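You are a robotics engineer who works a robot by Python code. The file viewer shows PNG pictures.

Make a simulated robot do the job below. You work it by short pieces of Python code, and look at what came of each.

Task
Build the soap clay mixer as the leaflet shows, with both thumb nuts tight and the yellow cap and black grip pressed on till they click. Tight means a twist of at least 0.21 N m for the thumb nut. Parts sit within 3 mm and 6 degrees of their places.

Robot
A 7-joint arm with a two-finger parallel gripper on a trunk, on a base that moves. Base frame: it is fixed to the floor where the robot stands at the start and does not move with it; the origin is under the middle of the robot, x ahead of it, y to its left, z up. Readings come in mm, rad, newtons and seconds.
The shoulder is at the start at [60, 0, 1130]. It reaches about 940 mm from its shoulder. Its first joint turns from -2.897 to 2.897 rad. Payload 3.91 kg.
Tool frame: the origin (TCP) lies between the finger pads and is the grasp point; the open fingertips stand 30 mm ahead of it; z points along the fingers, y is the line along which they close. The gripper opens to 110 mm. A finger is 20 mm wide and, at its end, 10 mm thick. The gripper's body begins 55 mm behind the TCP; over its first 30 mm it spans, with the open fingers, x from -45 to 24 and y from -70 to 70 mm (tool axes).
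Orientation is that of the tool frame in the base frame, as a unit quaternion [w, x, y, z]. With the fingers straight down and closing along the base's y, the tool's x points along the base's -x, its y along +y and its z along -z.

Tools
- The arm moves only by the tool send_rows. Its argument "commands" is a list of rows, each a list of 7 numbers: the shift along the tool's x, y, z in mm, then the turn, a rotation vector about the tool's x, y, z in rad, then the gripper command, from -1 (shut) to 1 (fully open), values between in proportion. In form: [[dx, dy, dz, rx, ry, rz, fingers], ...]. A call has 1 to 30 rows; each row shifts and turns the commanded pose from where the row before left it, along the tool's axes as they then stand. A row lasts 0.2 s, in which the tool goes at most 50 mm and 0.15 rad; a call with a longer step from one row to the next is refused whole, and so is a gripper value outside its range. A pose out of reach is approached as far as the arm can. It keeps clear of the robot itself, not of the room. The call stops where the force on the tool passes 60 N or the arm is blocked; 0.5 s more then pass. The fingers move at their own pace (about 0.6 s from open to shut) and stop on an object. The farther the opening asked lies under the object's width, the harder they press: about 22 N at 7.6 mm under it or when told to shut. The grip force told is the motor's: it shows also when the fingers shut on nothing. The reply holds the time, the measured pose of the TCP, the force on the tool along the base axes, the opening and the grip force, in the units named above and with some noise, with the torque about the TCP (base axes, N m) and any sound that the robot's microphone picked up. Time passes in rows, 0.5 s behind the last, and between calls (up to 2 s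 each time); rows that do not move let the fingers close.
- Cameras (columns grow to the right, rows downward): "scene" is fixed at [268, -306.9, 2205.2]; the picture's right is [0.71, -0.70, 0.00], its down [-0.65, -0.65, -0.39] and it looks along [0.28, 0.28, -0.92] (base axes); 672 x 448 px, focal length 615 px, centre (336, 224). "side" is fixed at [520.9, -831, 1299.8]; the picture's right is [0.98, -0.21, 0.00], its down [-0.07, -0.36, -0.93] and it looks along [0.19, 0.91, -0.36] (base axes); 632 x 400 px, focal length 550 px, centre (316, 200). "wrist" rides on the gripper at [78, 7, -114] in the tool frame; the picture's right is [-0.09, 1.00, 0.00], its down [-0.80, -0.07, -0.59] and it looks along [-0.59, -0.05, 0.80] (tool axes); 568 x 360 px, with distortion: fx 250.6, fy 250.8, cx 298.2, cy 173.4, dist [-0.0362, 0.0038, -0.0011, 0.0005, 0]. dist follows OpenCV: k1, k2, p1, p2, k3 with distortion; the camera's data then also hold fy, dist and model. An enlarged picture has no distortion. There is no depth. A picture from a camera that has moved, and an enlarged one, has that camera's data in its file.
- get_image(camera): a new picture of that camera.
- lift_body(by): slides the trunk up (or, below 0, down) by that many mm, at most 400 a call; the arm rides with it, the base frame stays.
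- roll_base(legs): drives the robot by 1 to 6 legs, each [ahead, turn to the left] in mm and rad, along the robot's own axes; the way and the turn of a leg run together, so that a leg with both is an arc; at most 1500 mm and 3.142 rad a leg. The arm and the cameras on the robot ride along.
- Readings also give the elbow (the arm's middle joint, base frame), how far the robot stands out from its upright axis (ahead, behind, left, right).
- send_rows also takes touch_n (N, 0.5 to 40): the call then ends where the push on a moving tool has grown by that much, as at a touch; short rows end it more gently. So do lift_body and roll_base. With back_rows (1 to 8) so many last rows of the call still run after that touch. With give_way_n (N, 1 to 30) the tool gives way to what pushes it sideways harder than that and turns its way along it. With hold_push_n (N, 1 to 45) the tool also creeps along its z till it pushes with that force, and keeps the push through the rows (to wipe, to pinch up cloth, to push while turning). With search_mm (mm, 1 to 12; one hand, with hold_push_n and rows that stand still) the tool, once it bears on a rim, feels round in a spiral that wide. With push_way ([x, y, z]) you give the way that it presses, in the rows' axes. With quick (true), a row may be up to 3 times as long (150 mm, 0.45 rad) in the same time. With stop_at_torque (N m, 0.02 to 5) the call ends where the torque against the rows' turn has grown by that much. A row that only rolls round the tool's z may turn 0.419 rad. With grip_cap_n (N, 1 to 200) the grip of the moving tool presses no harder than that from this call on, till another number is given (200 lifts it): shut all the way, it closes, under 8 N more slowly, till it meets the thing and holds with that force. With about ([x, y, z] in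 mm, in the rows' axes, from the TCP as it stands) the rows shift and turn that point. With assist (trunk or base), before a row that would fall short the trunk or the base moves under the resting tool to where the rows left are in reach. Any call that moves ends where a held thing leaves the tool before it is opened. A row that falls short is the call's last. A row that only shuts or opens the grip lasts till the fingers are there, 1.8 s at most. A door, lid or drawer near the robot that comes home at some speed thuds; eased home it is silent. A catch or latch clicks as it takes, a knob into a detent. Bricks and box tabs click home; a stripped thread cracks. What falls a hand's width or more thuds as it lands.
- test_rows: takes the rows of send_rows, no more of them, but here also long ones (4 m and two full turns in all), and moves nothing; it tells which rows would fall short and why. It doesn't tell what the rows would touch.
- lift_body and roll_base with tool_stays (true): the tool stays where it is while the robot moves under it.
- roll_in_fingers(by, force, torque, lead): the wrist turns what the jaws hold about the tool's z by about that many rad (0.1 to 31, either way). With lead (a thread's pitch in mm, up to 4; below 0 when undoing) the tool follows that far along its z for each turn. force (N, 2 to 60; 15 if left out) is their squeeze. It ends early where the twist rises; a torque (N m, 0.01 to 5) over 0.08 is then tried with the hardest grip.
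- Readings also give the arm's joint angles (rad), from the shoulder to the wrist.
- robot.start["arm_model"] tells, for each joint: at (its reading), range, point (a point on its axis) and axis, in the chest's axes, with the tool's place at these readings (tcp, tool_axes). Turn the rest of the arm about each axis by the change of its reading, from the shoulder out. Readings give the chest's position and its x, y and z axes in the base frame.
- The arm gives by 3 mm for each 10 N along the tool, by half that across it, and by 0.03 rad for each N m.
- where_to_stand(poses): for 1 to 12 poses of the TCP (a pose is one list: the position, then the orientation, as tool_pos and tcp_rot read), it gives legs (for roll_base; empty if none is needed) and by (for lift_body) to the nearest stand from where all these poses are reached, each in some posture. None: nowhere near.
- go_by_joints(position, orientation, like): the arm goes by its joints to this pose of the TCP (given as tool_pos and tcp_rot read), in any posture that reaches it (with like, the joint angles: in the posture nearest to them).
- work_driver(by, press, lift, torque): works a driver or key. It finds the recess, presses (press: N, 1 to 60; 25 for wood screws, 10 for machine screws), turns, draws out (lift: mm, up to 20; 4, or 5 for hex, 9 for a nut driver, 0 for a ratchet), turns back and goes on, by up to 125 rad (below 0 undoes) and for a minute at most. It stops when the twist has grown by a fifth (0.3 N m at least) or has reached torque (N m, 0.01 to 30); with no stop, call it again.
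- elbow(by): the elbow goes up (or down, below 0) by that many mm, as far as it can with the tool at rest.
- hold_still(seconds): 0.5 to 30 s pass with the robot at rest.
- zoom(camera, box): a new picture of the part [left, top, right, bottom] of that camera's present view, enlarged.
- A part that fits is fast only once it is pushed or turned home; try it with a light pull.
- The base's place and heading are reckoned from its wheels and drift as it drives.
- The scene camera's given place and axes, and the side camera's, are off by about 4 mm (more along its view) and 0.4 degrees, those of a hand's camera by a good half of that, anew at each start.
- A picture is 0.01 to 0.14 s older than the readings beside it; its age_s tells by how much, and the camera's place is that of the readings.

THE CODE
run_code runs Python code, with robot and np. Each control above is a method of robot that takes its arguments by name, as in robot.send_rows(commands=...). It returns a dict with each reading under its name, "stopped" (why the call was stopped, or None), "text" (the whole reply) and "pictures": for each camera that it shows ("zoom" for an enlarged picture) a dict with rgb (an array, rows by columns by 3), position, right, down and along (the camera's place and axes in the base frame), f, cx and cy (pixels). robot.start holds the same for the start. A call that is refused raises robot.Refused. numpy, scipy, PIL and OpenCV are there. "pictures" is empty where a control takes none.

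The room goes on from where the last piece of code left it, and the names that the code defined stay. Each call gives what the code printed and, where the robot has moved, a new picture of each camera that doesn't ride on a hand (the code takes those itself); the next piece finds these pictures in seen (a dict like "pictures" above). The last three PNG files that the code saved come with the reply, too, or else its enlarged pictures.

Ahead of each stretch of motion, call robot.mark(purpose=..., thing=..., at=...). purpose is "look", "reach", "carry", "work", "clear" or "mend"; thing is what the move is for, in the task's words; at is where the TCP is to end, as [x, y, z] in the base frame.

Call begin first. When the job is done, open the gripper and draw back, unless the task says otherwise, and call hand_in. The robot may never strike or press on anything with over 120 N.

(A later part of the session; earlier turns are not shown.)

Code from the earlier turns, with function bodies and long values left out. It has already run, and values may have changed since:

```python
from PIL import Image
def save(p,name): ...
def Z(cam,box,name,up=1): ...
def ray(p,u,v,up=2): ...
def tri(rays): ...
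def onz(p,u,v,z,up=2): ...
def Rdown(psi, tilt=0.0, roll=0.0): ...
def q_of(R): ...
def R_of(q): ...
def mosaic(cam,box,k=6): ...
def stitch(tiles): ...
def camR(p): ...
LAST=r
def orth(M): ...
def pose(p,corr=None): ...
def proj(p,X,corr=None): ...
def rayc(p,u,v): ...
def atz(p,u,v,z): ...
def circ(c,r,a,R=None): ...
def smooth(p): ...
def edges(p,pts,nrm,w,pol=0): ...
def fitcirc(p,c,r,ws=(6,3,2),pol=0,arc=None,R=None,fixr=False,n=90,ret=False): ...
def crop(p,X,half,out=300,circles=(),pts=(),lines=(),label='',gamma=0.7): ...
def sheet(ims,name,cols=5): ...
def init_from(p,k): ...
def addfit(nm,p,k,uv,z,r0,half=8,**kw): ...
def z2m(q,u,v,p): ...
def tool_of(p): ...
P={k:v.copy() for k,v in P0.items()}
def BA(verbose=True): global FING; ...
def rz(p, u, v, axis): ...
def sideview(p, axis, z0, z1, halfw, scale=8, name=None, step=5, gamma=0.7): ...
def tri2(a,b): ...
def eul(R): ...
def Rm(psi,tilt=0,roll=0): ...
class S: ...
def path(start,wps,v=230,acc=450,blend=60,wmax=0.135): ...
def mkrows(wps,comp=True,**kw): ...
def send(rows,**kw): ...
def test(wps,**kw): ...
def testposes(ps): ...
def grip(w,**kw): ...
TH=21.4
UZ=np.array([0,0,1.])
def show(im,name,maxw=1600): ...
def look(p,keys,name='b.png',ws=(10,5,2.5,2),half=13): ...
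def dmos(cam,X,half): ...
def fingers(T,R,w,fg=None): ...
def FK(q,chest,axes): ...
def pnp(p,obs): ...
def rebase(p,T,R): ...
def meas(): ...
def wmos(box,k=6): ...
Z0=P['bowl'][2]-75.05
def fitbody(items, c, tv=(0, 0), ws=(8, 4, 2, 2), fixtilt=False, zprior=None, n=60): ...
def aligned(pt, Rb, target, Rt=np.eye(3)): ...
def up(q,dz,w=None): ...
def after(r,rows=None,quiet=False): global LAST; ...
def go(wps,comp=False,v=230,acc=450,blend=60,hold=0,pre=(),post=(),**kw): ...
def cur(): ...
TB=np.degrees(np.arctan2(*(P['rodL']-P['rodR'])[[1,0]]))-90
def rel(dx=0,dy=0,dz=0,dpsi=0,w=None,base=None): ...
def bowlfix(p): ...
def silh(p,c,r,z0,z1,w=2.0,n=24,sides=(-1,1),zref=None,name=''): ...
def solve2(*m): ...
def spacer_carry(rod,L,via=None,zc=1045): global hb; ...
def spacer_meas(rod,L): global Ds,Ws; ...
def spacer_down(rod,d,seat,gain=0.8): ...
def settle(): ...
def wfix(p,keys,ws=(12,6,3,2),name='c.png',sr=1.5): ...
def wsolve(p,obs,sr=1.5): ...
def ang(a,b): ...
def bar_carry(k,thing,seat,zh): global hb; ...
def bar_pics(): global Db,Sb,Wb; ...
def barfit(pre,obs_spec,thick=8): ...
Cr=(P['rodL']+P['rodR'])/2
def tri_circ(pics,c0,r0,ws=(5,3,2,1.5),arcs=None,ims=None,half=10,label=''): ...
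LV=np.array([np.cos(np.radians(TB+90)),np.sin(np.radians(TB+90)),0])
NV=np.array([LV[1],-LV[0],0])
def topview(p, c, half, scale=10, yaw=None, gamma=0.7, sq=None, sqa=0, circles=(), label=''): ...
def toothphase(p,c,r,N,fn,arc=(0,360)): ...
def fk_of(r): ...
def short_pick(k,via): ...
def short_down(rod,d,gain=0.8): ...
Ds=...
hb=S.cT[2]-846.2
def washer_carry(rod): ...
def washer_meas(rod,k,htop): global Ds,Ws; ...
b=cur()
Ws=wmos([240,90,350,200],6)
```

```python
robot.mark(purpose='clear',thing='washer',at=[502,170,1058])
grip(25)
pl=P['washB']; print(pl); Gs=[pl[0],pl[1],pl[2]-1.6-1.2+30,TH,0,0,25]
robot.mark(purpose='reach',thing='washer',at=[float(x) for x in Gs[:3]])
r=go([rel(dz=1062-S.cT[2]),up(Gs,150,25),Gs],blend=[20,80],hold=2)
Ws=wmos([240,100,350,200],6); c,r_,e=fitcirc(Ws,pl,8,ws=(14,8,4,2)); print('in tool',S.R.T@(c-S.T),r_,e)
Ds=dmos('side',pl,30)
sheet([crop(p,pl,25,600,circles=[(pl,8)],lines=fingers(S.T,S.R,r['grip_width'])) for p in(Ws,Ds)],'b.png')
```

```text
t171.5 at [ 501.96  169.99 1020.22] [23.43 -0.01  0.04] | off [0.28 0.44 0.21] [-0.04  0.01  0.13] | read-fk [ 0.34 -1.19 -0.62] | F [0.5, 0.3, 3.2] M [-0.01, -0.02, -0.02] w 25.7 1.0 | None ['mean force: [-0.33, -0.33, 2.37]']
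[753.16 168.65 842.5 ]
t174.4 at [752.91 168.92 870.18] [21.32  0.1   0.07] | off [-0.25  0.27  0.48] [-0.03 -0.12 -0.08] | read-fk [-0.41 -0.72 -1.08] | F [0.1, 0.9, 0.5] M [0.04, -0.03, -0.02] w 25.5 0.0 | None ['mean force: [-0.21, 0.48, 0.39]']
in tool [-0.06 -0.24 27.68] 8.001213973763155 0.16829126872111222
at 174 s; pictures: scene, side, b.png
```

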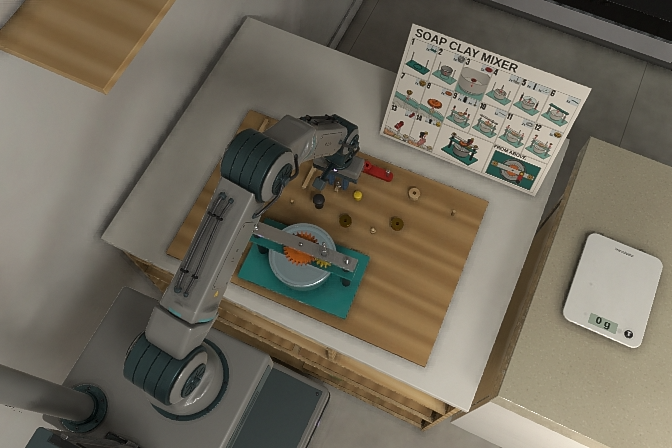

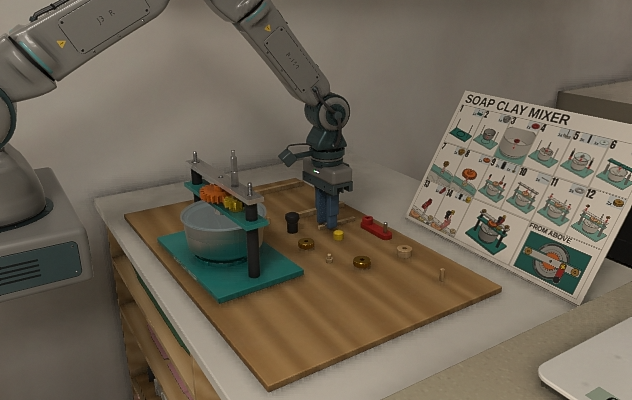

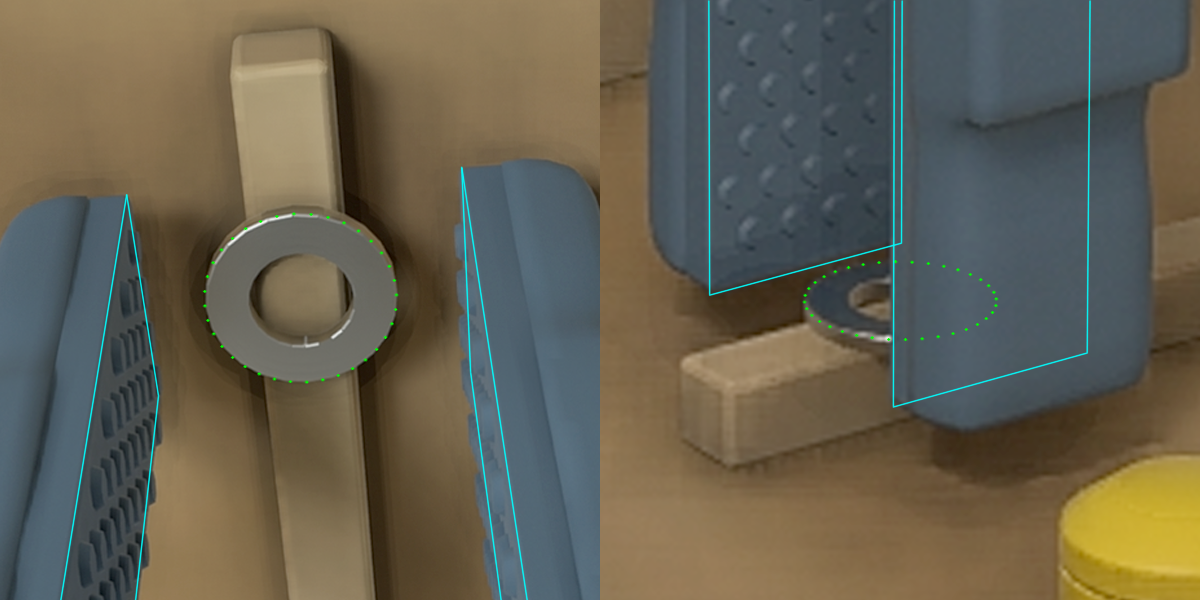

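```python
grip(0); rod=P['rodR']; o=[TB,0,0,0]
robot.mark(purpose='carry',thing='washer',at=[float(rod[0]),float(rod[1]),1021.])
r=go([rel(dz=150),list(rod[:2]+NV[:2]*70)+[1068]+o,[rod[0],rod[1],1066]+o,[rod[0],rod[1],rod[2]+2.5+30]+o],blend=[85,45,14],v=200,acc=350,hold=2)
cw,cr_=washer_meas(rod,'rodR',27.6)
```

```text
t175.5 at [753.83 169.12 870.61] [21.32  0.2   0.09] | off [0.74 0.4  0.79] [-0.   -0.2  -0.07] | read-fk [-1.03 -0.82 -1.71] | F [-0.7, -0.7, 0.0] M [0.01, 0.01, -0.02] w 15.4 10.9 | None ['mean force: [0.29, 0.05, -0.14]']
t178.8 at [ 584.33  -23.63 1043.04] [22.95  0.06 -0.05] | off [-0.04 -0.23 -0.36] [ 0.08 -0.04 -0.27] | read-fk [-1.03 -1.17  0.46] | F [-0.6, -0.2, -0.4] M [-0.04, 0.02, -0.02] w 15.3 11.3 | None ['mean force: [-0.51, -0.74, 0.03]']
washer in tool [ 0.4   0.03 27.6 ] 3.934606293439462 0.32603992735178655
rod seen [-0.34 -0.36  0.  ] 0.2343814177748563
rod wrist off -0.13 slope/100 0.58 r 3.66 inl 1.00 dir [ 0.31 -0.95]
washer - rod [-0.07  0.04  4.54]
at 179 s; pictures: scene, side, a.png, b.png
```

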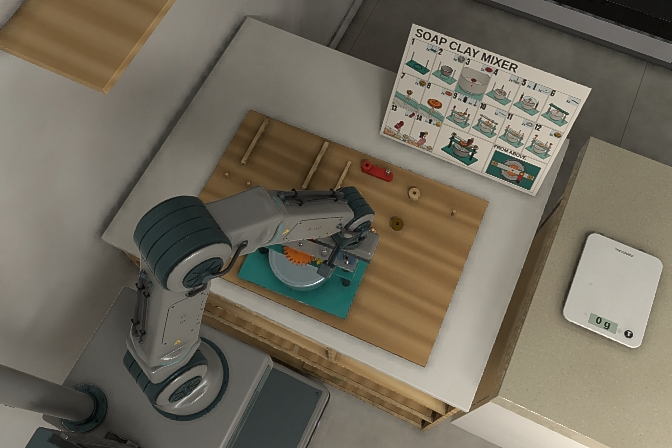

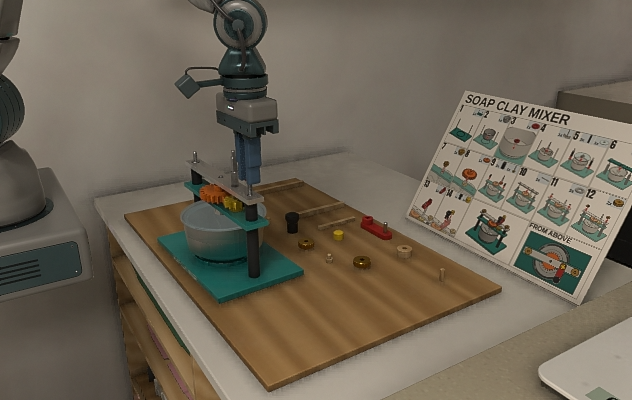

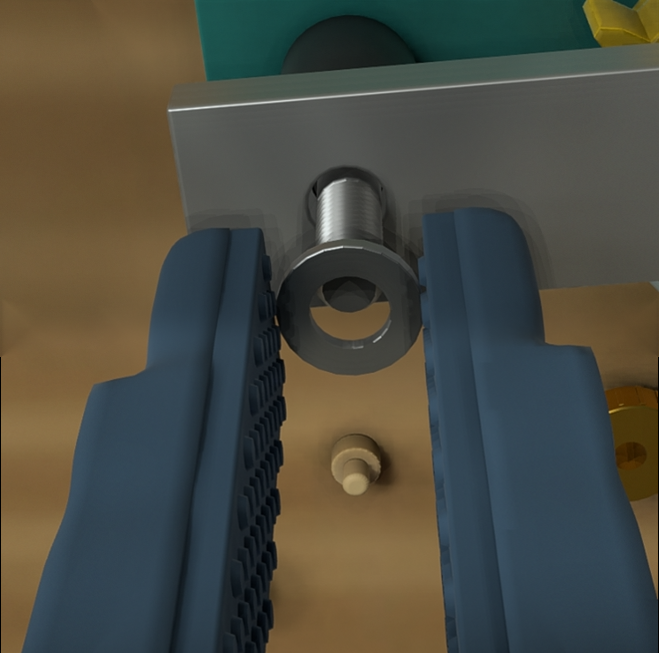

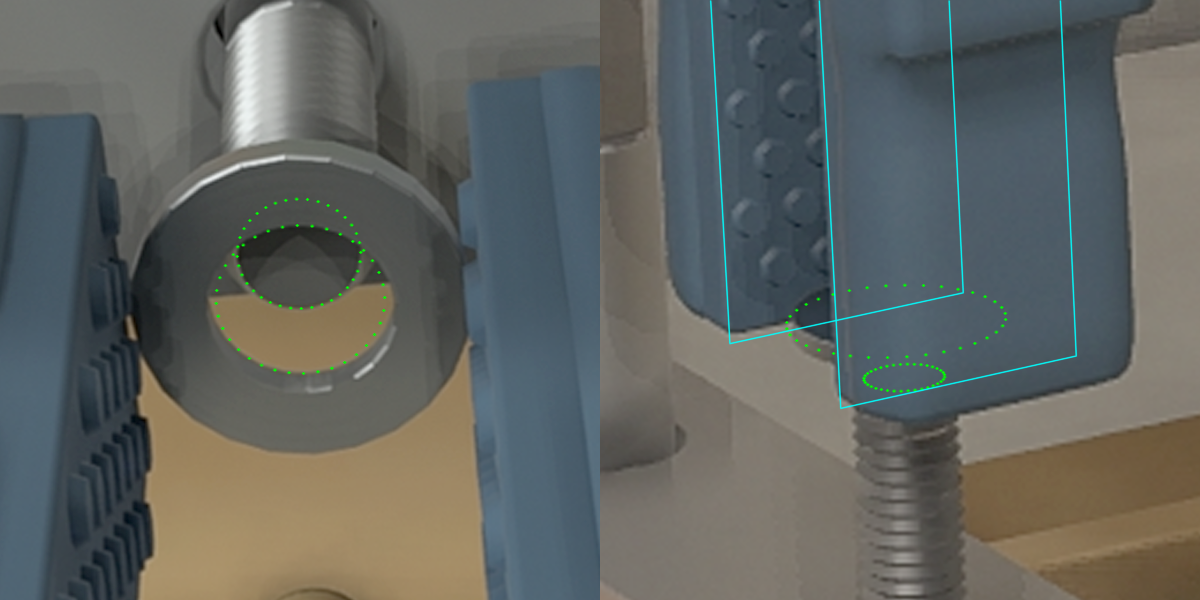

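```python
b=rel(*(-0.2*NV[:2])); b[2]=990.8+30
r=go([up(b,-0.3)],v=15,acc=100,touch_n=3); e=S.T[2]-b[2]; print(e)
Ws=wmos([240,90,350,200],6); show(Ws['rgb'],'a.png')
def boxpts(x,y,z,n=6):
    g=np.stack(np.meshgrid(np.linspace(*x,n),np.linspace(*y,n),np.linspace(*z,n)),-1).reshape(-1,3); return g
CYL=[(P['rodL'],10,991),(P['rodR'],10,991),(P['rodL'],4,1011),(P['rodR'],4,1011),(P['ptop'],6,1052),(Cr,39,979),(Cr,75,925)]+[(Cr+LV*s,20,991) for s in range(-110,111,20)]
def clearance(wps,extra=None,**kw):
    rows,Q=mkrows(wps,False,**kw); Q=np.vstack([cur(),Q]); Q=np.array([a+(b-a)*t for a,b in zip(Q[:-1],Q[1:]) for t in(.25,.5,.75,1)]); out={}
    for q in Q:
        R=Rm(*q[3:6]); h=q[6]/2
        parts={'cam':boxpts((64,110),(-10,24),(-148,-103)),'body':boxpts((-45,24),(-72,72),(-100,-55),9),'fing':np.vstack([boxpts((-10,10),(s*h,s*(h+15)),(-50,30),5) for s in(-1,1)])}
        if extra is not None: parts['held']=extra
        for k,pts in parts.items():
            X=q[:3]+pts@R.T
            for c,r_,z in CYL:
                d=np.hypot(np.maximum(np.linalg.norm(X[:,:2]-c[:2],axis=1)-r_,0),np.maximum(X[:,2]-z,0)).min()
                if k not in out or d<out[k][0]: out[k]=(round(float(d),1),q[:3].round(0).tolist())
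    print(out); return out
def nut_reach(k,zvia):
    pl=P[k]; Gs=[pl[0],pl[1],pl[2]-9.5+30,TB,0,0,42]
    robot.mark(purpose='reach',thing='thumb nut',at=[float(x) for x in Gs[:3]])
    wps=[rel(dz=1060-S.cT[2]),[*Gs[:2],zvia]+Gs[3:],Gs]; o_=clearance(wps,blend=[20,55])
    assert o_['cam'][0]>12 and o_['body'][0]>12
    r=go(wps,blend=[20,55],hold=2,grip_cap_n=200)
    Ws=wmos([240,100,350,200],6); c,r_,e=fitcirc(Ws,pl,4.2,ws=(14,8,4,2)); print('in tool',S.R.T@(c-S.T),r_,e)
    sheet([crop(Ws,pl,28,600,circles=[(c,r_)],lines=fingers(S.T,S.R,r['grip_width']))],'b.png')
if abs(e)<1.5:
    robot.mark(purpose='clear',thing='washer',at=[584,-23,1058]); grip(25)
    nut_reach('nut2',1010)
```

```text
t181.4 at [ 583.78  -24.6  1020.95] [22.84  0.12 -0.02] | off [-0.4  -1.07  0.01] [ 0.05 -0.1  -0.33] | read-fk [-0.68  0.2  -0.55] | F [-0.1, 0.1, 0.6] M [-0.03, 0.02, -0.02] w 15.3 10.8 | stopped in row 9: the force on the tool changed by as much as was asked; the commanded pose now lies on the row's line, as far along as the tool got []
0.15346488154727922
t182.1 at [ 583.82  -24.67 1020.94] [23.28  0.12 -0.02] | off [-0.26 -0.87 -0.01] [ 0.04 -0.08  0.18] | read-fk [-0.72  0.27 -0.54] | F [0.1, 0.1, -0.1] M [0.03, 0.0, 0.0] w 25.7 0.1 | None ['mean force: [-0.06, 0.29, 0.3]']
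{'cam': (59.3, [776.0, -7.0, 867.0]), 'body': (25.9, [584.0, -24.0, 1023.0]), 'fing': (1.9, [584.0, -24.0, 1023.0])}
t184.8 at [775.76  -6.81 866.18] [23.41 -0.22 -0.26] | off [-0.4   0.12 -1.28] [0.15 0.31 0.19] | read-fk [-0.46  0.61  0.62] | F [-0.4, 0.1, 0.6] M [-0.03, -0.02, -0.01] w 41.6 0.1 | None ['mean force: [-0.15, 0.21, -0.07]']
in tool [-0.1   0.11 19.22] 4.328901367729025 0.23567456546903165
at 185 s; pictures: scene, side, a.png, b.png
```

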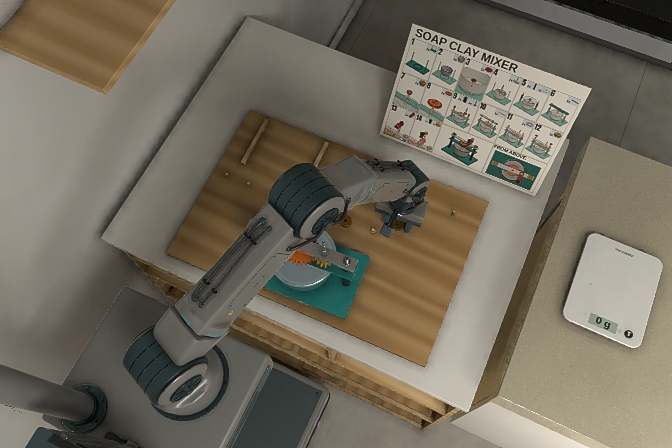

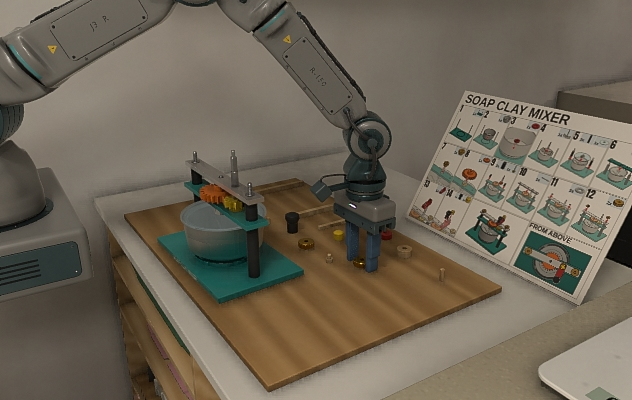

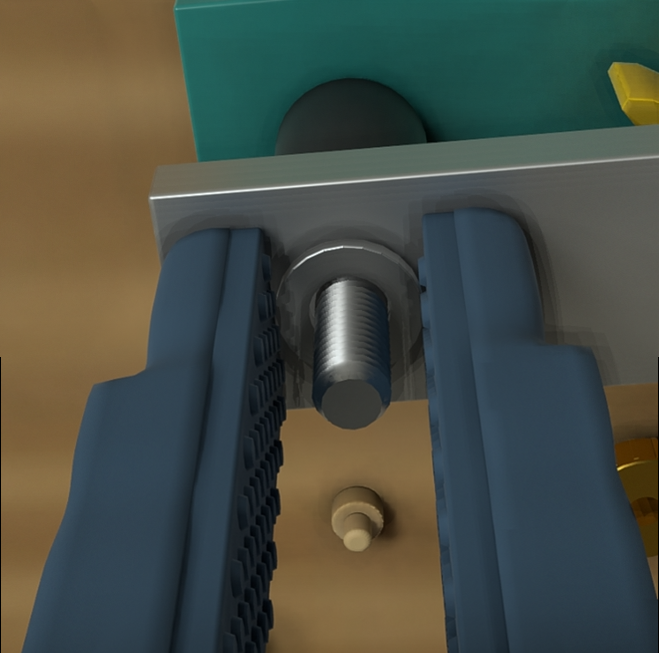

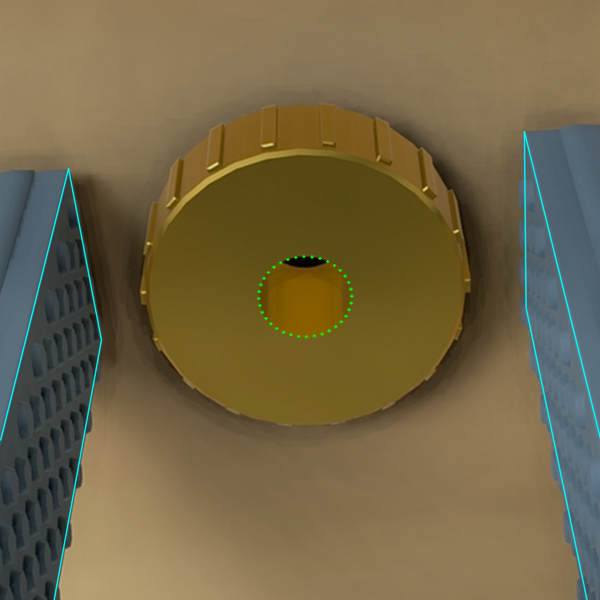

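```python
def nut_carry(rod):
    global hb
    grip(0); hb=S.T[2]-Z0; o=[TB,0,0,0]
    robot.mark(purpose='carry',thing='thumb nut',at=[float(rod[0]),float(rod[1]),float(rod[2]+hb)])
    wps=[rel(dz=1045-S.cT[2]),list(rod[:2]+NV[:2]*65)+[1072]+o,[rod[0],rod[1],1070]+o,[rod[0],rod[1],rod[2]+3.5+hb]+o]
    o_=clearance(wps,extra=boxpts((-15,15),(-15,15),(hb-14,hb)),blend=[70,40,14]); assert o_['cam'][0]>12 and o_['body'][0]>12
    return go(wps,blend=[70,40,14],v=200,acc=350,hold=2)
def nut_meas(rod):
    global Ws,Ds
    Ws=wmos([230,70,370,200],6); Ds=dmos('side',rod+8*UZ,35); show(Ws['rgb'],'a.png')
    c0=S.T-(hb-14.2)*UZ
    a=silh(Ws,rod,4,rod[2]-17,rod[2]-14,name='rod'); 
    cn,Rn=fitbody([(Ws,4.25,0,None),(Ws,14.4,0,(-50,95)),(Ds,14.4,0,(130,230))],c0,fixtilt=True,ws=(3,2,2)); print('nut - rod',cn-rod,'in tool',S.R.T@(cn-S.T))
    sheet([crop(Ws,cn,22,600,circles=[(cn,4.25),(cn,14.4),([*rod[:2],992.4],8)]),crop(Ds,rod+6*UZ,25,600,circles=[(cn,14.4),(cn-14*UZ,8),(rod,2.95)],lines=fingers(S.T,S.R,LAST['grip_width']))],'b.png'); return cn
r=nut_carry(P['rodR']); cn=nut_meas(P['rodR'])
```

```text
t185.4 at [776.61  -6.83 866.68] [23.42 -0.12 -0.2 ] | off [ 0.54  0.07 -0.46] [0.11 0.13 0.16] | read-fk [-1.11  0.93  0.12] | F [0.2, 0.0, 0.7] M [0.0, 0.0, 0.02] w 29.4 21.7 | None ['mean force: [-0.03, 0.03, -0.15]']
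{'cam': (59.5, [776.0, -7.0, 888.0]), 'body': (51.3, [584.0, -23.0, 1048.0]), 'fing': (7.3, [584.0, -23.0, 1048.0]), 'held': (3.4, [584.0, -23.0, 1048.0])}
t188.7 at [ 584.3   -23.08 1047.86] [23.37 -0.01 -0.05] | off [-0.08  0.32 -0.48] [0.04 0.03 0.15] | read-fk [-0.8   0.48 -1.36] | F [-1.0, 0.9, -0.3] M [0.03, 0.0, -0.02] w 29.4 22.5 | None ['mean force: [0.13, -0.21, -0.71]']
rod wrist off -0.71 slope/100 16.76 r 3.27 inl 0.72 dir [ 0.31 -0.95]
body [ 584.3   -22.94 1028.8 ] tilt deg [0. 0.] err [0.27, 0.17, 0.0]
nut - rod [-0.07  0.46 17.9 ] in tool [-0.06  0.11 19.06]
at 189 s; pictures: scene, side, a.png, b.png
```

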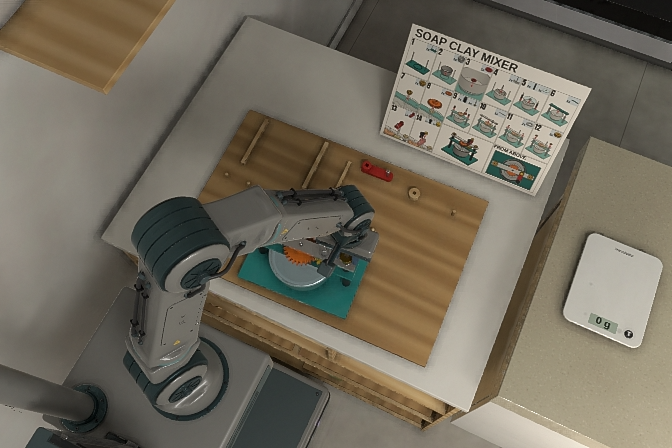

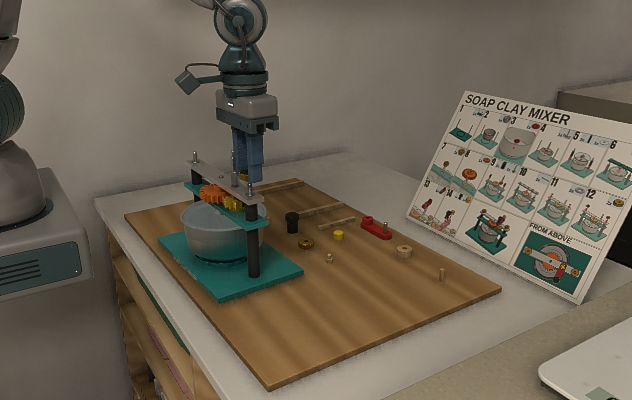

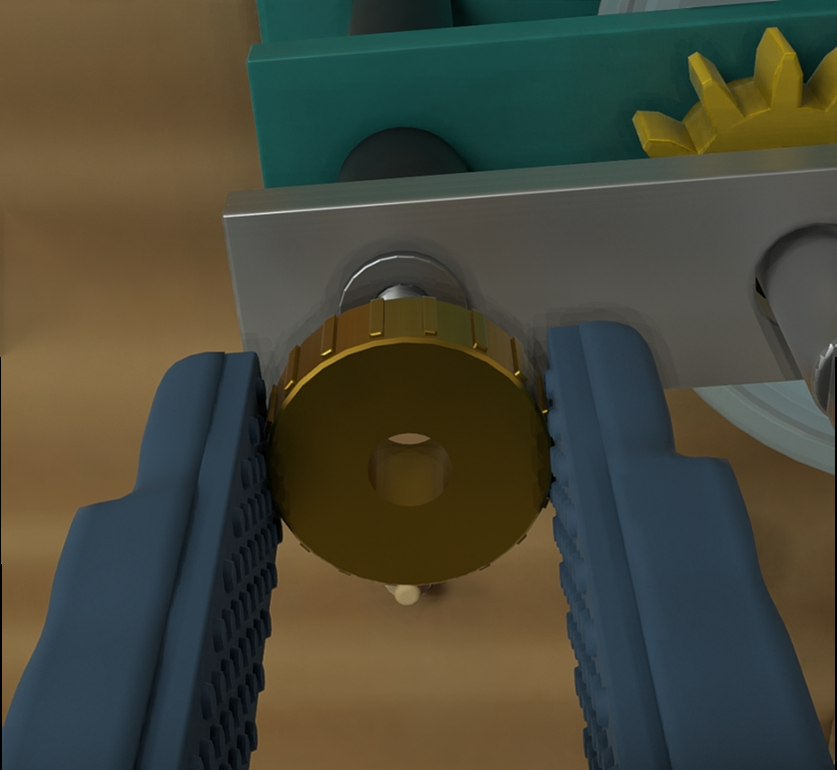

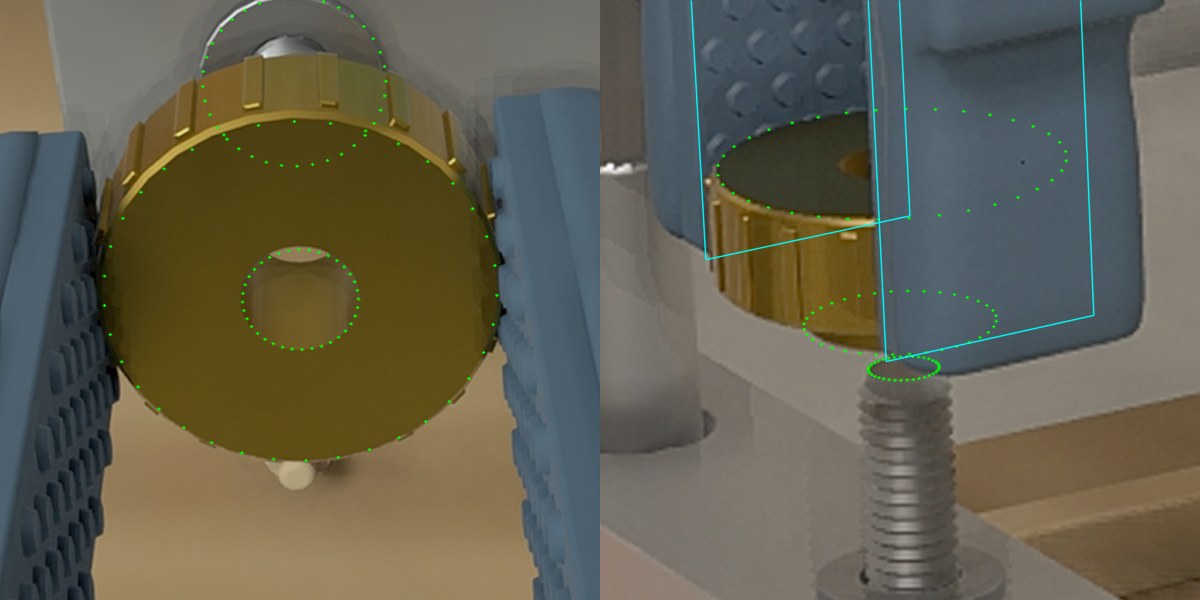

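```python
b=rel(0,-0.2); z0=S.T[2]
r=go([up(b,-22)],v=10,acc=100,touch_n=3); print('sank',z0-S.T[2],'nut bottom',cn[2]-14.2-(z0-S.T[2]))
Ds=dmos('side',P['rodR'],35); show(np.array(Image.fromarray(Ds['rgb']).resize((Ds['rgb'].shape[1]*2,Ds['rgb'].shape[0]*2),Image.LANCZOS)),'a.png'); print(r['text'])
```

```text
t190.3 at [ 584.01  -23.37 1042.25] [23.33 -0.1  -0.12] | off [-0.34  0.   -0.  ] [0.06 0.13 0.08] | read-fk [-0.81  0.77 -0.35] | F [0.7, -0.3, -0.7] M [0.01, -0.01, 0.03] w 29.4 21.7 | stopped in row 5: the force on the tool changed by as much as was asked; the commanded pose now lies on the row's line, as far along as the tool got []
sank 5.614721672236328 nut bottom 1008.9843382369377
t: 190.3
tool_pos: [583.2, -22.6, 1041.9]
tcp_rot: [0.0, -0.203, 0.979, 0.0]
ft_force: [0.7, -0.3, -0.7]
moment: [0.01, -0.01, 0.03]
grip_width: 29.4
grip_force: 21.7
joint angles: [0.429, 0.264, -0.072, 2.164, 0.03, 0.717, -0.581]
elbow: [328.9, 17.0, 1485.4]
joints allow a turn about the tool's z of: [4.538, -3.491]
trunk travel left (down, up): [-574.0, 36.0]
robot x, y, heading: [139.4, 14.1, 0.346]
stands out: [466.0, 256.0, 258.0, 258.0]
chest position: [138.7, 12.7, 1129.0]
chest axes: [[0.9403, 0.3404, -0.0001], [-0.3404, 0.9403, 0.0], [0.0001, 0.0, 1.0]]
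stopped in row 5: the force on the tool changed by as much as was asked; the commanded pose now lies on the row's line, as far along as the tool got
at 190 s; pictures: scene, side, a.png
```

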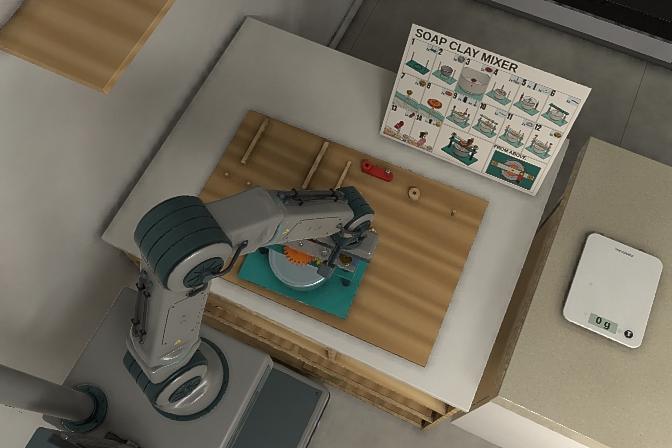

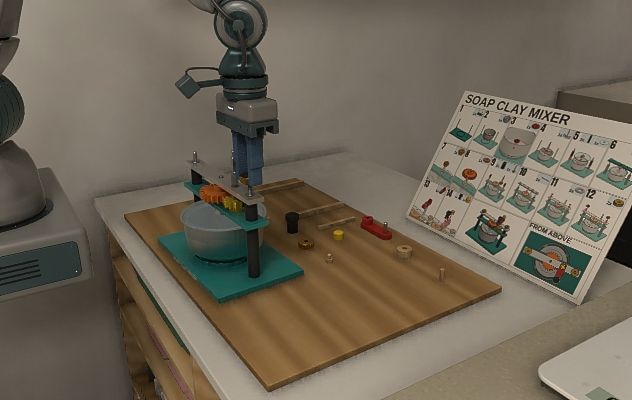

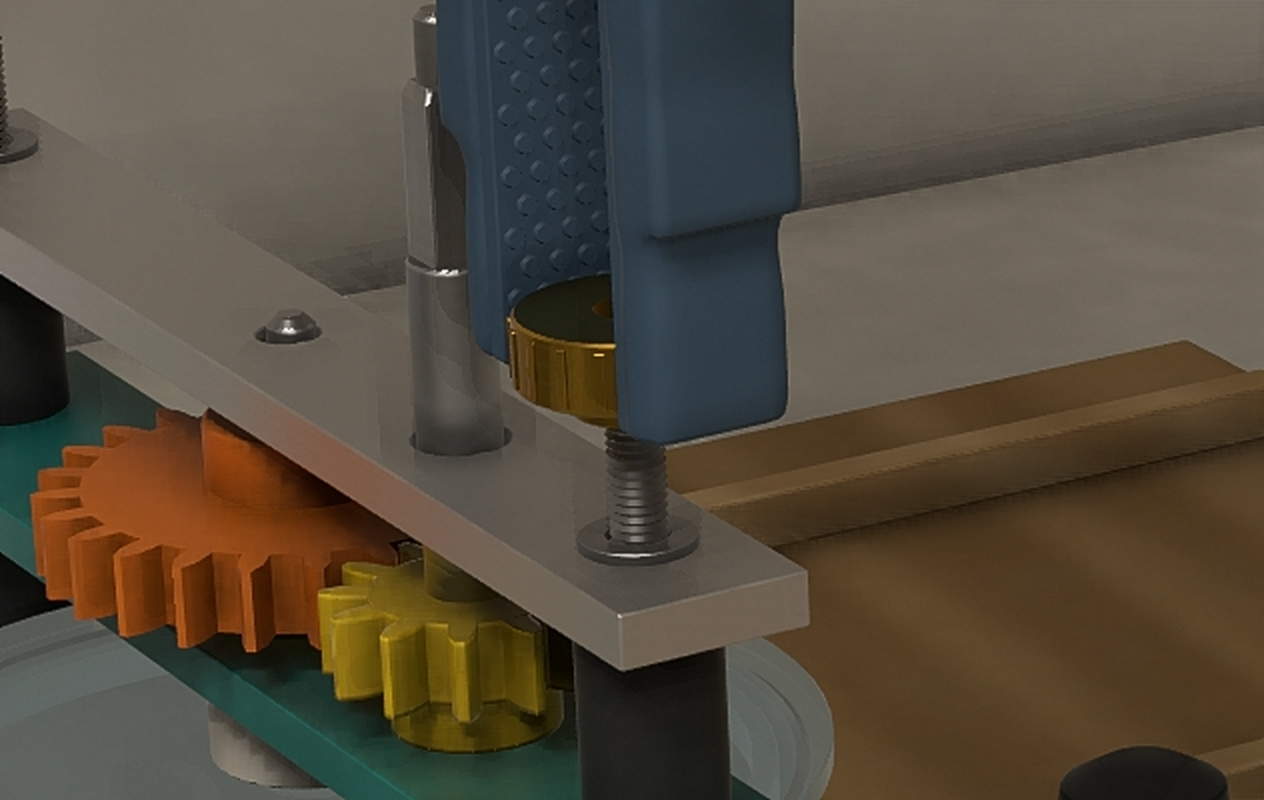

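```python
robot.mark(purpose='work',thing='thumb nut',at=[584.4,-23.4,1025.5])
z0=S.T[2]
rows=[[0,0,a*1.25/(2*np.pi),0,0,a,-1] for a in [0.12,0.22]+[0.3]*9+[0.2,0.1]]
r=send(rows,hold_push_n=4,stop_at_torque=0.15); print(z0-S.T[2]); print(r['text'])
def nutz(rod,name='a.png'):
    global Ds
    Ds=dmos('side',rod,35); sideview(Ds,rod,980,1035,35,12,name,step=2)
nutz(P['rodR'])
```

```text
t193.2 at [ 584.81  -23.18 1030.74] [-168.08   -0.38   -0.06] | off [  0.54   0.19 -10.85] [-0.   -0.42  0.02] | read-fk [-2.21 -2.02 -0.24] | F [0.6, -1.5, 3.4] M [-0.01, 0.05, 0.03] w 29.4 21.9 | None []
11.510848923691583
t: 193.2
tool_pos: [582.6, -25.2, 1030.5]
tcp_rot: [0.001, 0.995, 0.103, 0.004]
ft_force: [0.6, -1.5, 3.4]
moment: [-0.01, 0.05, 0.03]
grip_width: 29.4
grip_force: 21.9
joint angles: [-0.166, 0.372, -0.763, 2.178, 0.393, 0.721, 2.419]
elbow: [351.2, 89.5, 1474.1]
joints allow a turn about the tool's z of: [1.222, -6.283]
trunk travel left (down, up): [-574.0, 36.0]
robot x, y, heading: [139.4, 14.1, 0.346]
stands out: [508.0, 256.0, 258.0, 258.0]
chest position: [138.7, 12.5, 1129.0]
chest axes: [[0.9403, 0.3403, 0.0001], [-0.3403, 0.9403, 0.0002], [0.0, -0.0002, 1.0]]
at 193 s; pictures: scene, side, a.png
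```

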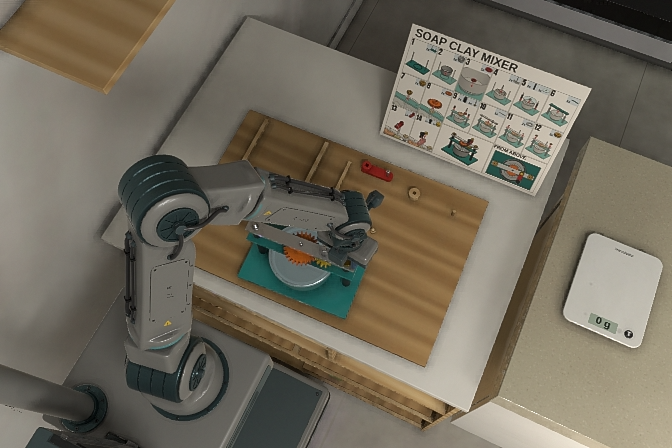

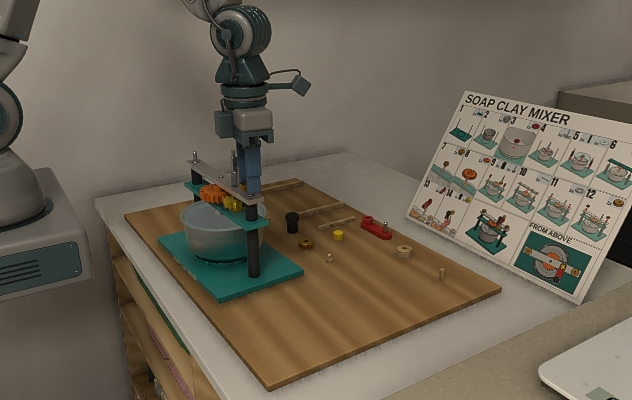

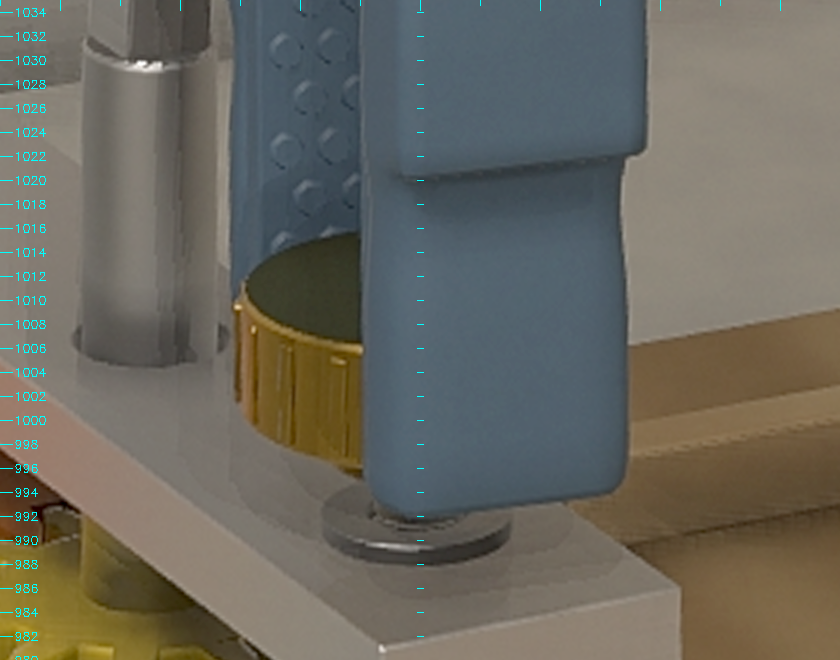

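```python
z0=S.T[2]
r=after(robot.roll_in_fingers(by=31,force=15,torque=0.3,lead=1.25)); print(z0-S.T[2]); print(r['text'])
nutz(P['rodR'])
```

```text
t258.6 at [ 584.01  -24.27 1026.2 ] [141.2   -0.68   0.77] | off [ -0.26  -0.9  -15.39] [  0.58  -0.89 -50.69] | read-fk [-0.31 -0.13 -0.3 ] | F [-0.8, 0.1, -0.2] M [0.0, 0.02, 0.02] w 45.5 0.1 | None ['mean force: [-0.02, -0.22, -0.49]', 'fingers rolled: 19.722', 'strokes: 7']
4.540781375116012
t: 258.6
tool_pos: [583.7, -24.4, 1025.9]
tcp_rot: [-0.006, 0.943, -0.332, 0.007]
ft_force: [-0.8, 0.1, -0.2]
mean force: [-0.02, -0.22, -0.49]
moment: [0.0, 0.02, 0.02]
grip_width: 45.5
grip_force: 0.1
joint angles: [-0.433, 0.546, -1.134, 2.19, 0.712, 0.82, 3.005]
elbow: [365.6, 157.0, 1446.9]
trunk travel left (down, up): [-574.0, 36.0]
robot x, y, heading: [139.4, 14.1, 0.346]
stands out: [465.0, 256.0, 258.0, 282.0]
chest position: [138.7, 12.8, 1128.5]
chest axes: [[0.9402, 0.3405, -0.0001], [-0.3405, 0.9402, -0.0001], [0.0, 0.0001, 1.0]]
fingers rolled: 19.722
strokes: 7
at 259 s; pictures: scene, side, a.png
```

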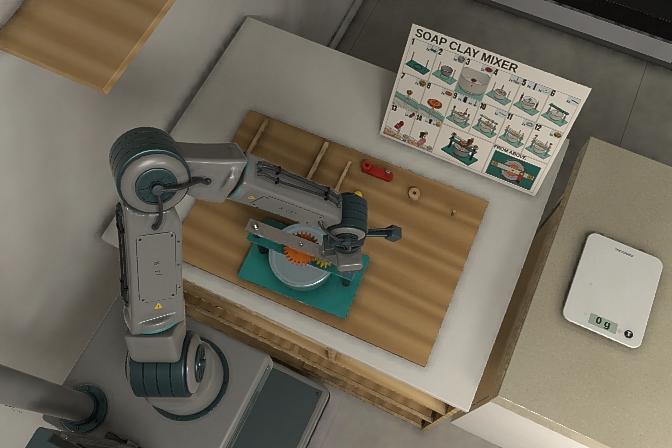

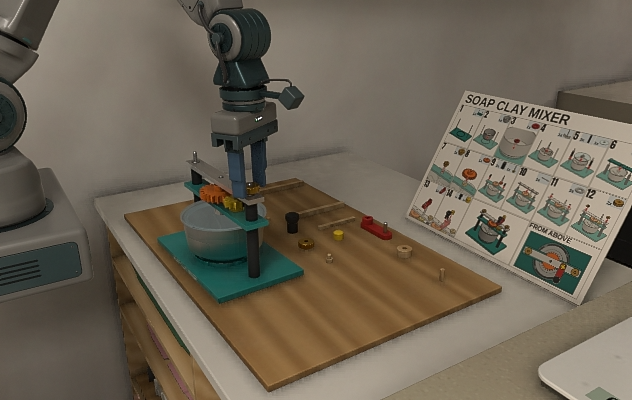

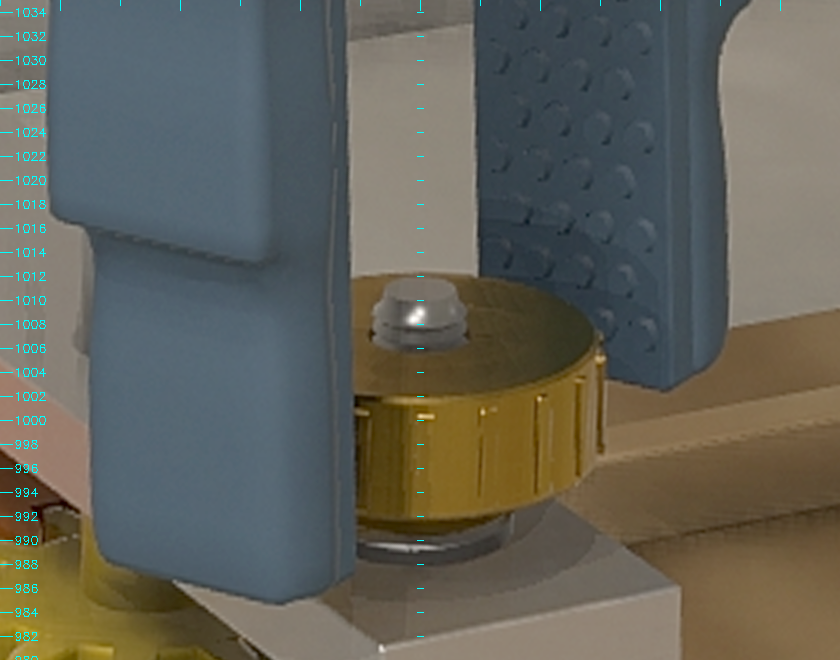

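```python
def rollrows(total,w,amax=0.4,lead=0):
    n=int(np.ceil(abs(total)/amax))+1; wts=np.ones(n); wts[0]=wts[-1]=0.5; a=total*wts/wts.sum()
    return [[0,0,float(x*lead/(2*np.pi)),0,0,float(x),w/55-1] for x in a]
r=send(rollrows(-4.2,39)+[[0,0,0,0,0,0,39/55-1]]); print(r['text'])
Ws=wmos([230,70,370,200],6); c,r_,e=fitcirc(Ws,P['rodR'],2.95,ws=(14,8,4,2)); print('rod in tool',S.R.T@(c-S.T),r_,e); show(Ws['rgb'],'b.png')
```

```text
t261.6 at [ 584.41  -23.88 1025.94] [22.14  1.    0.27] | off [ 0.39  0.39 -0.26] [-0.05 -0.02  0.29] | read-fk [-0.61 -0.52 -0.34] | F [0.8, 0.1, 0.1] M [-0.01, 0.01, -0.02] w 39.3 0.1 | None []
t: 261.6
tool_pos: [583.8, -24.4, 1025.6]
tcp_rot: [0.009, -0.192, 0.981, -0.001]
ft_force: [0.8, 0.1, 0.1]
moment: [-0.01, 0.01, -0.02]
grip_width: 39.3
grip_force: 0.1
joint angles: [0.335, 0.293, -0.183, 2.19, 0.096, 0.648, -0.625]
elbow: [338.5, 30.1, 1480.4]
joints allow a turn about the tool's z of: [4.538, -3.491]
trunk travel left (down, up): [-574.0, 36.0]
robot x, y, heading: [139.4, 14.1, 0.346]
stands out: [462.0, 256.0, 258.0, 258.0]
chest position: [138.7, 12.9, 1129.1]
chest axes: [[0.9403, 0.3405, -0.0001], [-0.3405, 0.9403, -0.0001], [0.0, 0.0002, 1.0]]
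rod in tool [ 1.25  0.25 15.02] 3.920771768767345 0.18684406927939048
at 262 s; pictures: scene, side, b.png
```

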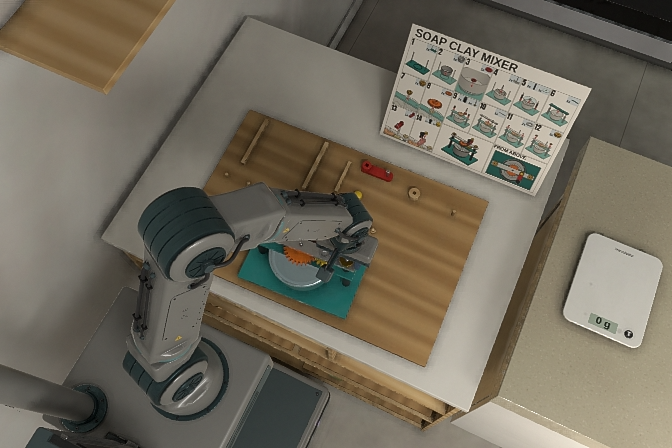

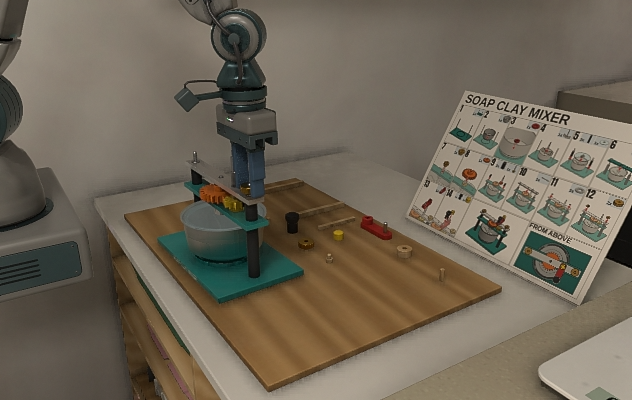

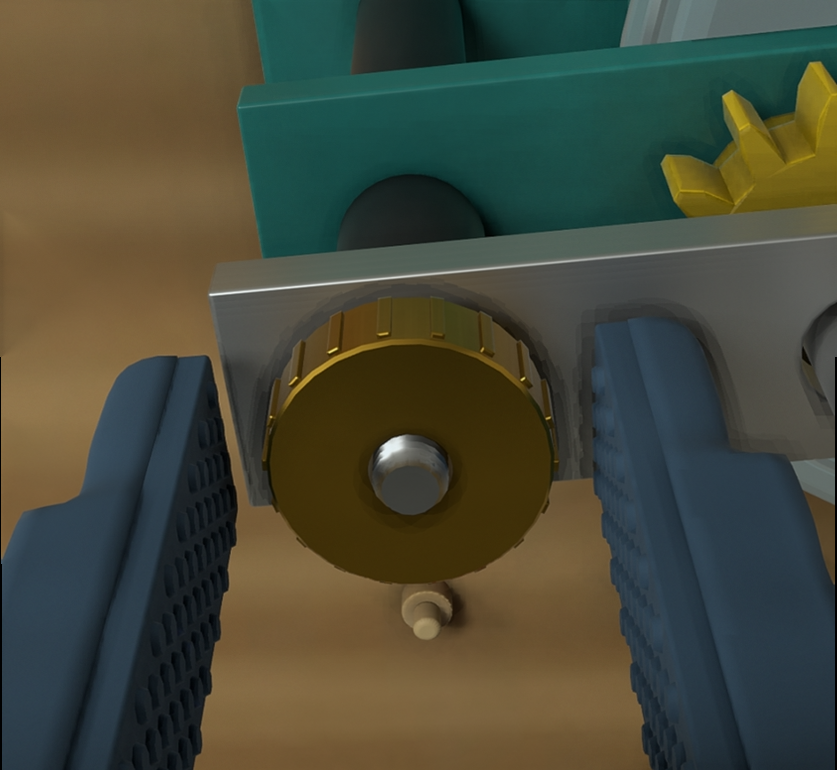

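```python
r=go([[584.35,-23.4,1026.0,22,0,0,33]],v=10,acc=100,post=[0],grip_cap_n=200)
r=grip(0) if r['grip_force']<18 else r
psi0=eul(S.R)[0]
rows=[[0,0,0.12*1.25/(2*np.pi),0,0,0.12,-1]]*28
r=send(rows,stop_at_torque=0.1); print('turned',np.radians((psi0-eul(S.R)[0])%360)); print(r['text'])
nutz(P['rodR'])
```

```text
t262.2 at [ 584.68  -23.64 1026.06] [21.96 -0.13  0.06] | off [ 0.33 -0.24  0.06] [-0.1   0.1  -0.04] | read-fk [-0.58 -0.66 -0.26] | F [-1.2, -2.6, 0.0] M [-0.02, 0.05, 0.01] w 28.9 22.0 | None []
t268.2 at [ 584.8   -23.41 1025.14] [-170.69    0.22    0.12] | off [ 0.45 -0.01 -0.19] [ 0.09  0.24 -0.18] | read-fk [-1.9  -1.19 -1.04] | F [1.6, -2.2, 0.3] M [0.01, 0.02, 0.02] w 28.9 21.7 | None []
turned 3.362357017139619
t: 268.2
tool_pos: [582.9, -24.6, 1024.1]
tcp_rot: [-0.001, 0.997, 0.08, -0.002]
ft_force: [1.6, -2.2, 0.3]
moment: [0.01, 0.02, 0.02]
grip_width: 28.9
grip_force: 21.7
joint angles: [-0.311, 0.461, -0.956, 2.176, 0.55, 0.77, 2.318]
elbow: [363.6, 126.8, 1460.1]
joints allow a turn about the tool's z of: [1.222, -6.283]
trunk travel left (down, up): [-574.0, 36.0]
robot x, y, heading: [139.4, 14.1, 0.346]
stands out: [509.0, 256.0, 258.0, 258.0]
chest position: [139.0, 12.6, 1128.6]
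chest axes: [[0.9403, 0.3402, -0.0003], [-0.3402, 0.9403, 0.0003], [0.0004, -0.0001, 1.0]]
at 268 s; pictures: scene, side, a.png
```

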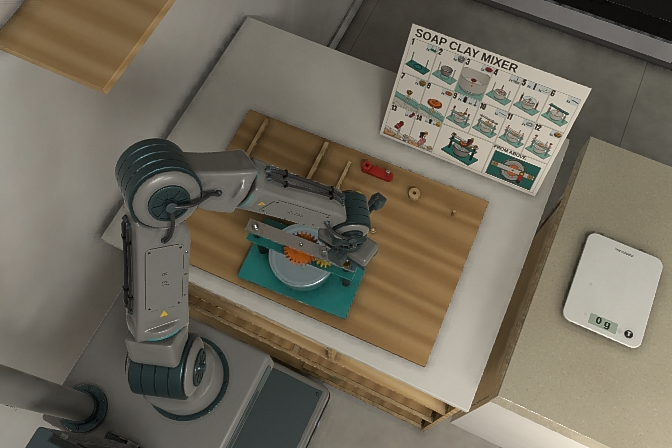

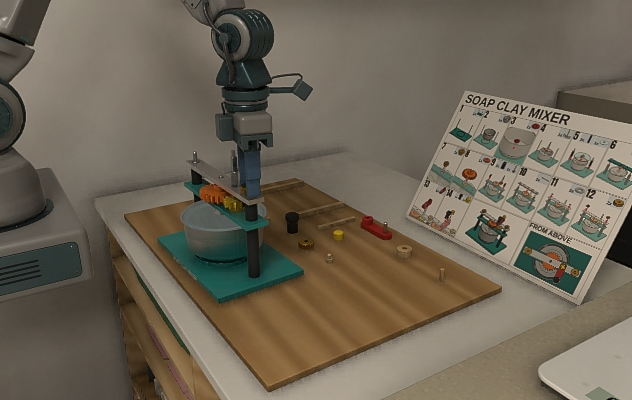

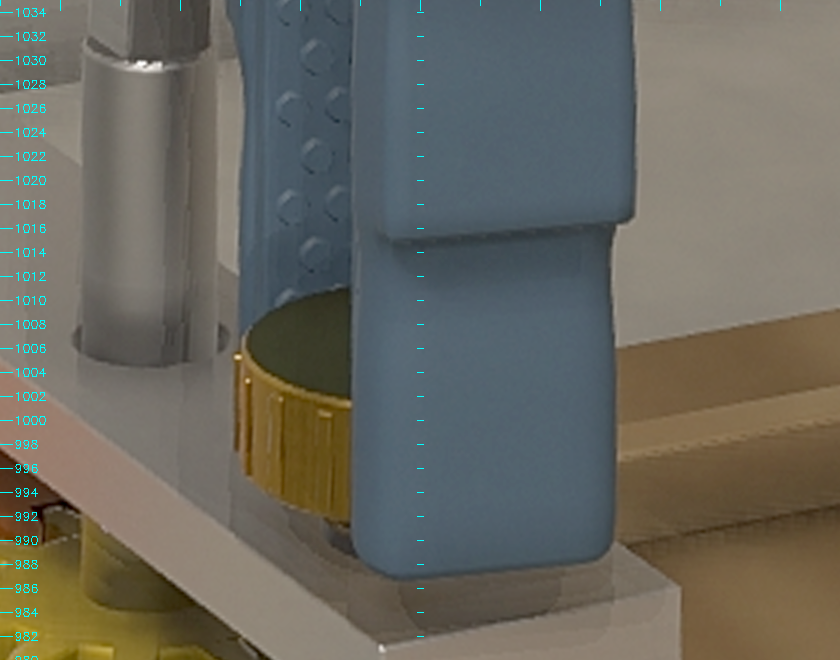

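```python
c,_=fitbody([(Ds,14.4,0,(120,230))],[*P['rodR'][:2],1006.4],fixtilt=True,ws=(2,2)); print(rz(Ds,*proj(Ds,c),P['rodR']))
psi0=eul(S.R)[0]
r=send([[0,0,0.07*1.25/(2*np.pi),0,0,0.07,-1]]*8,stop_at_torque=0.12); print('turned',np.radians((psi0-eul(S.R)[0])%360)); print(r['joint angles'])
```

```text
body [ 583.79  -32.02 1009.65] tilt deg [0. 0.] err [0.03]
[   0.1  1006.54]
t270.0 at [ 584.64  -23.37 1025.27] [157.53   0.18   0.13] | off [0.29 0.03 0.05] [0.19 0.12 0.13] | read-fk [-1.74 -1.43 -1.27] | F [0.8, -2.0, 0.5] M [0.0, 0.01, 0.03] w 28.9 21.9 | None []
turned 0.5545911841197773
[-0.403, 0.531, -1.089, 2.178, 0.665, 0.82, 2.766]
at 270 s; pictures: scene, side
```

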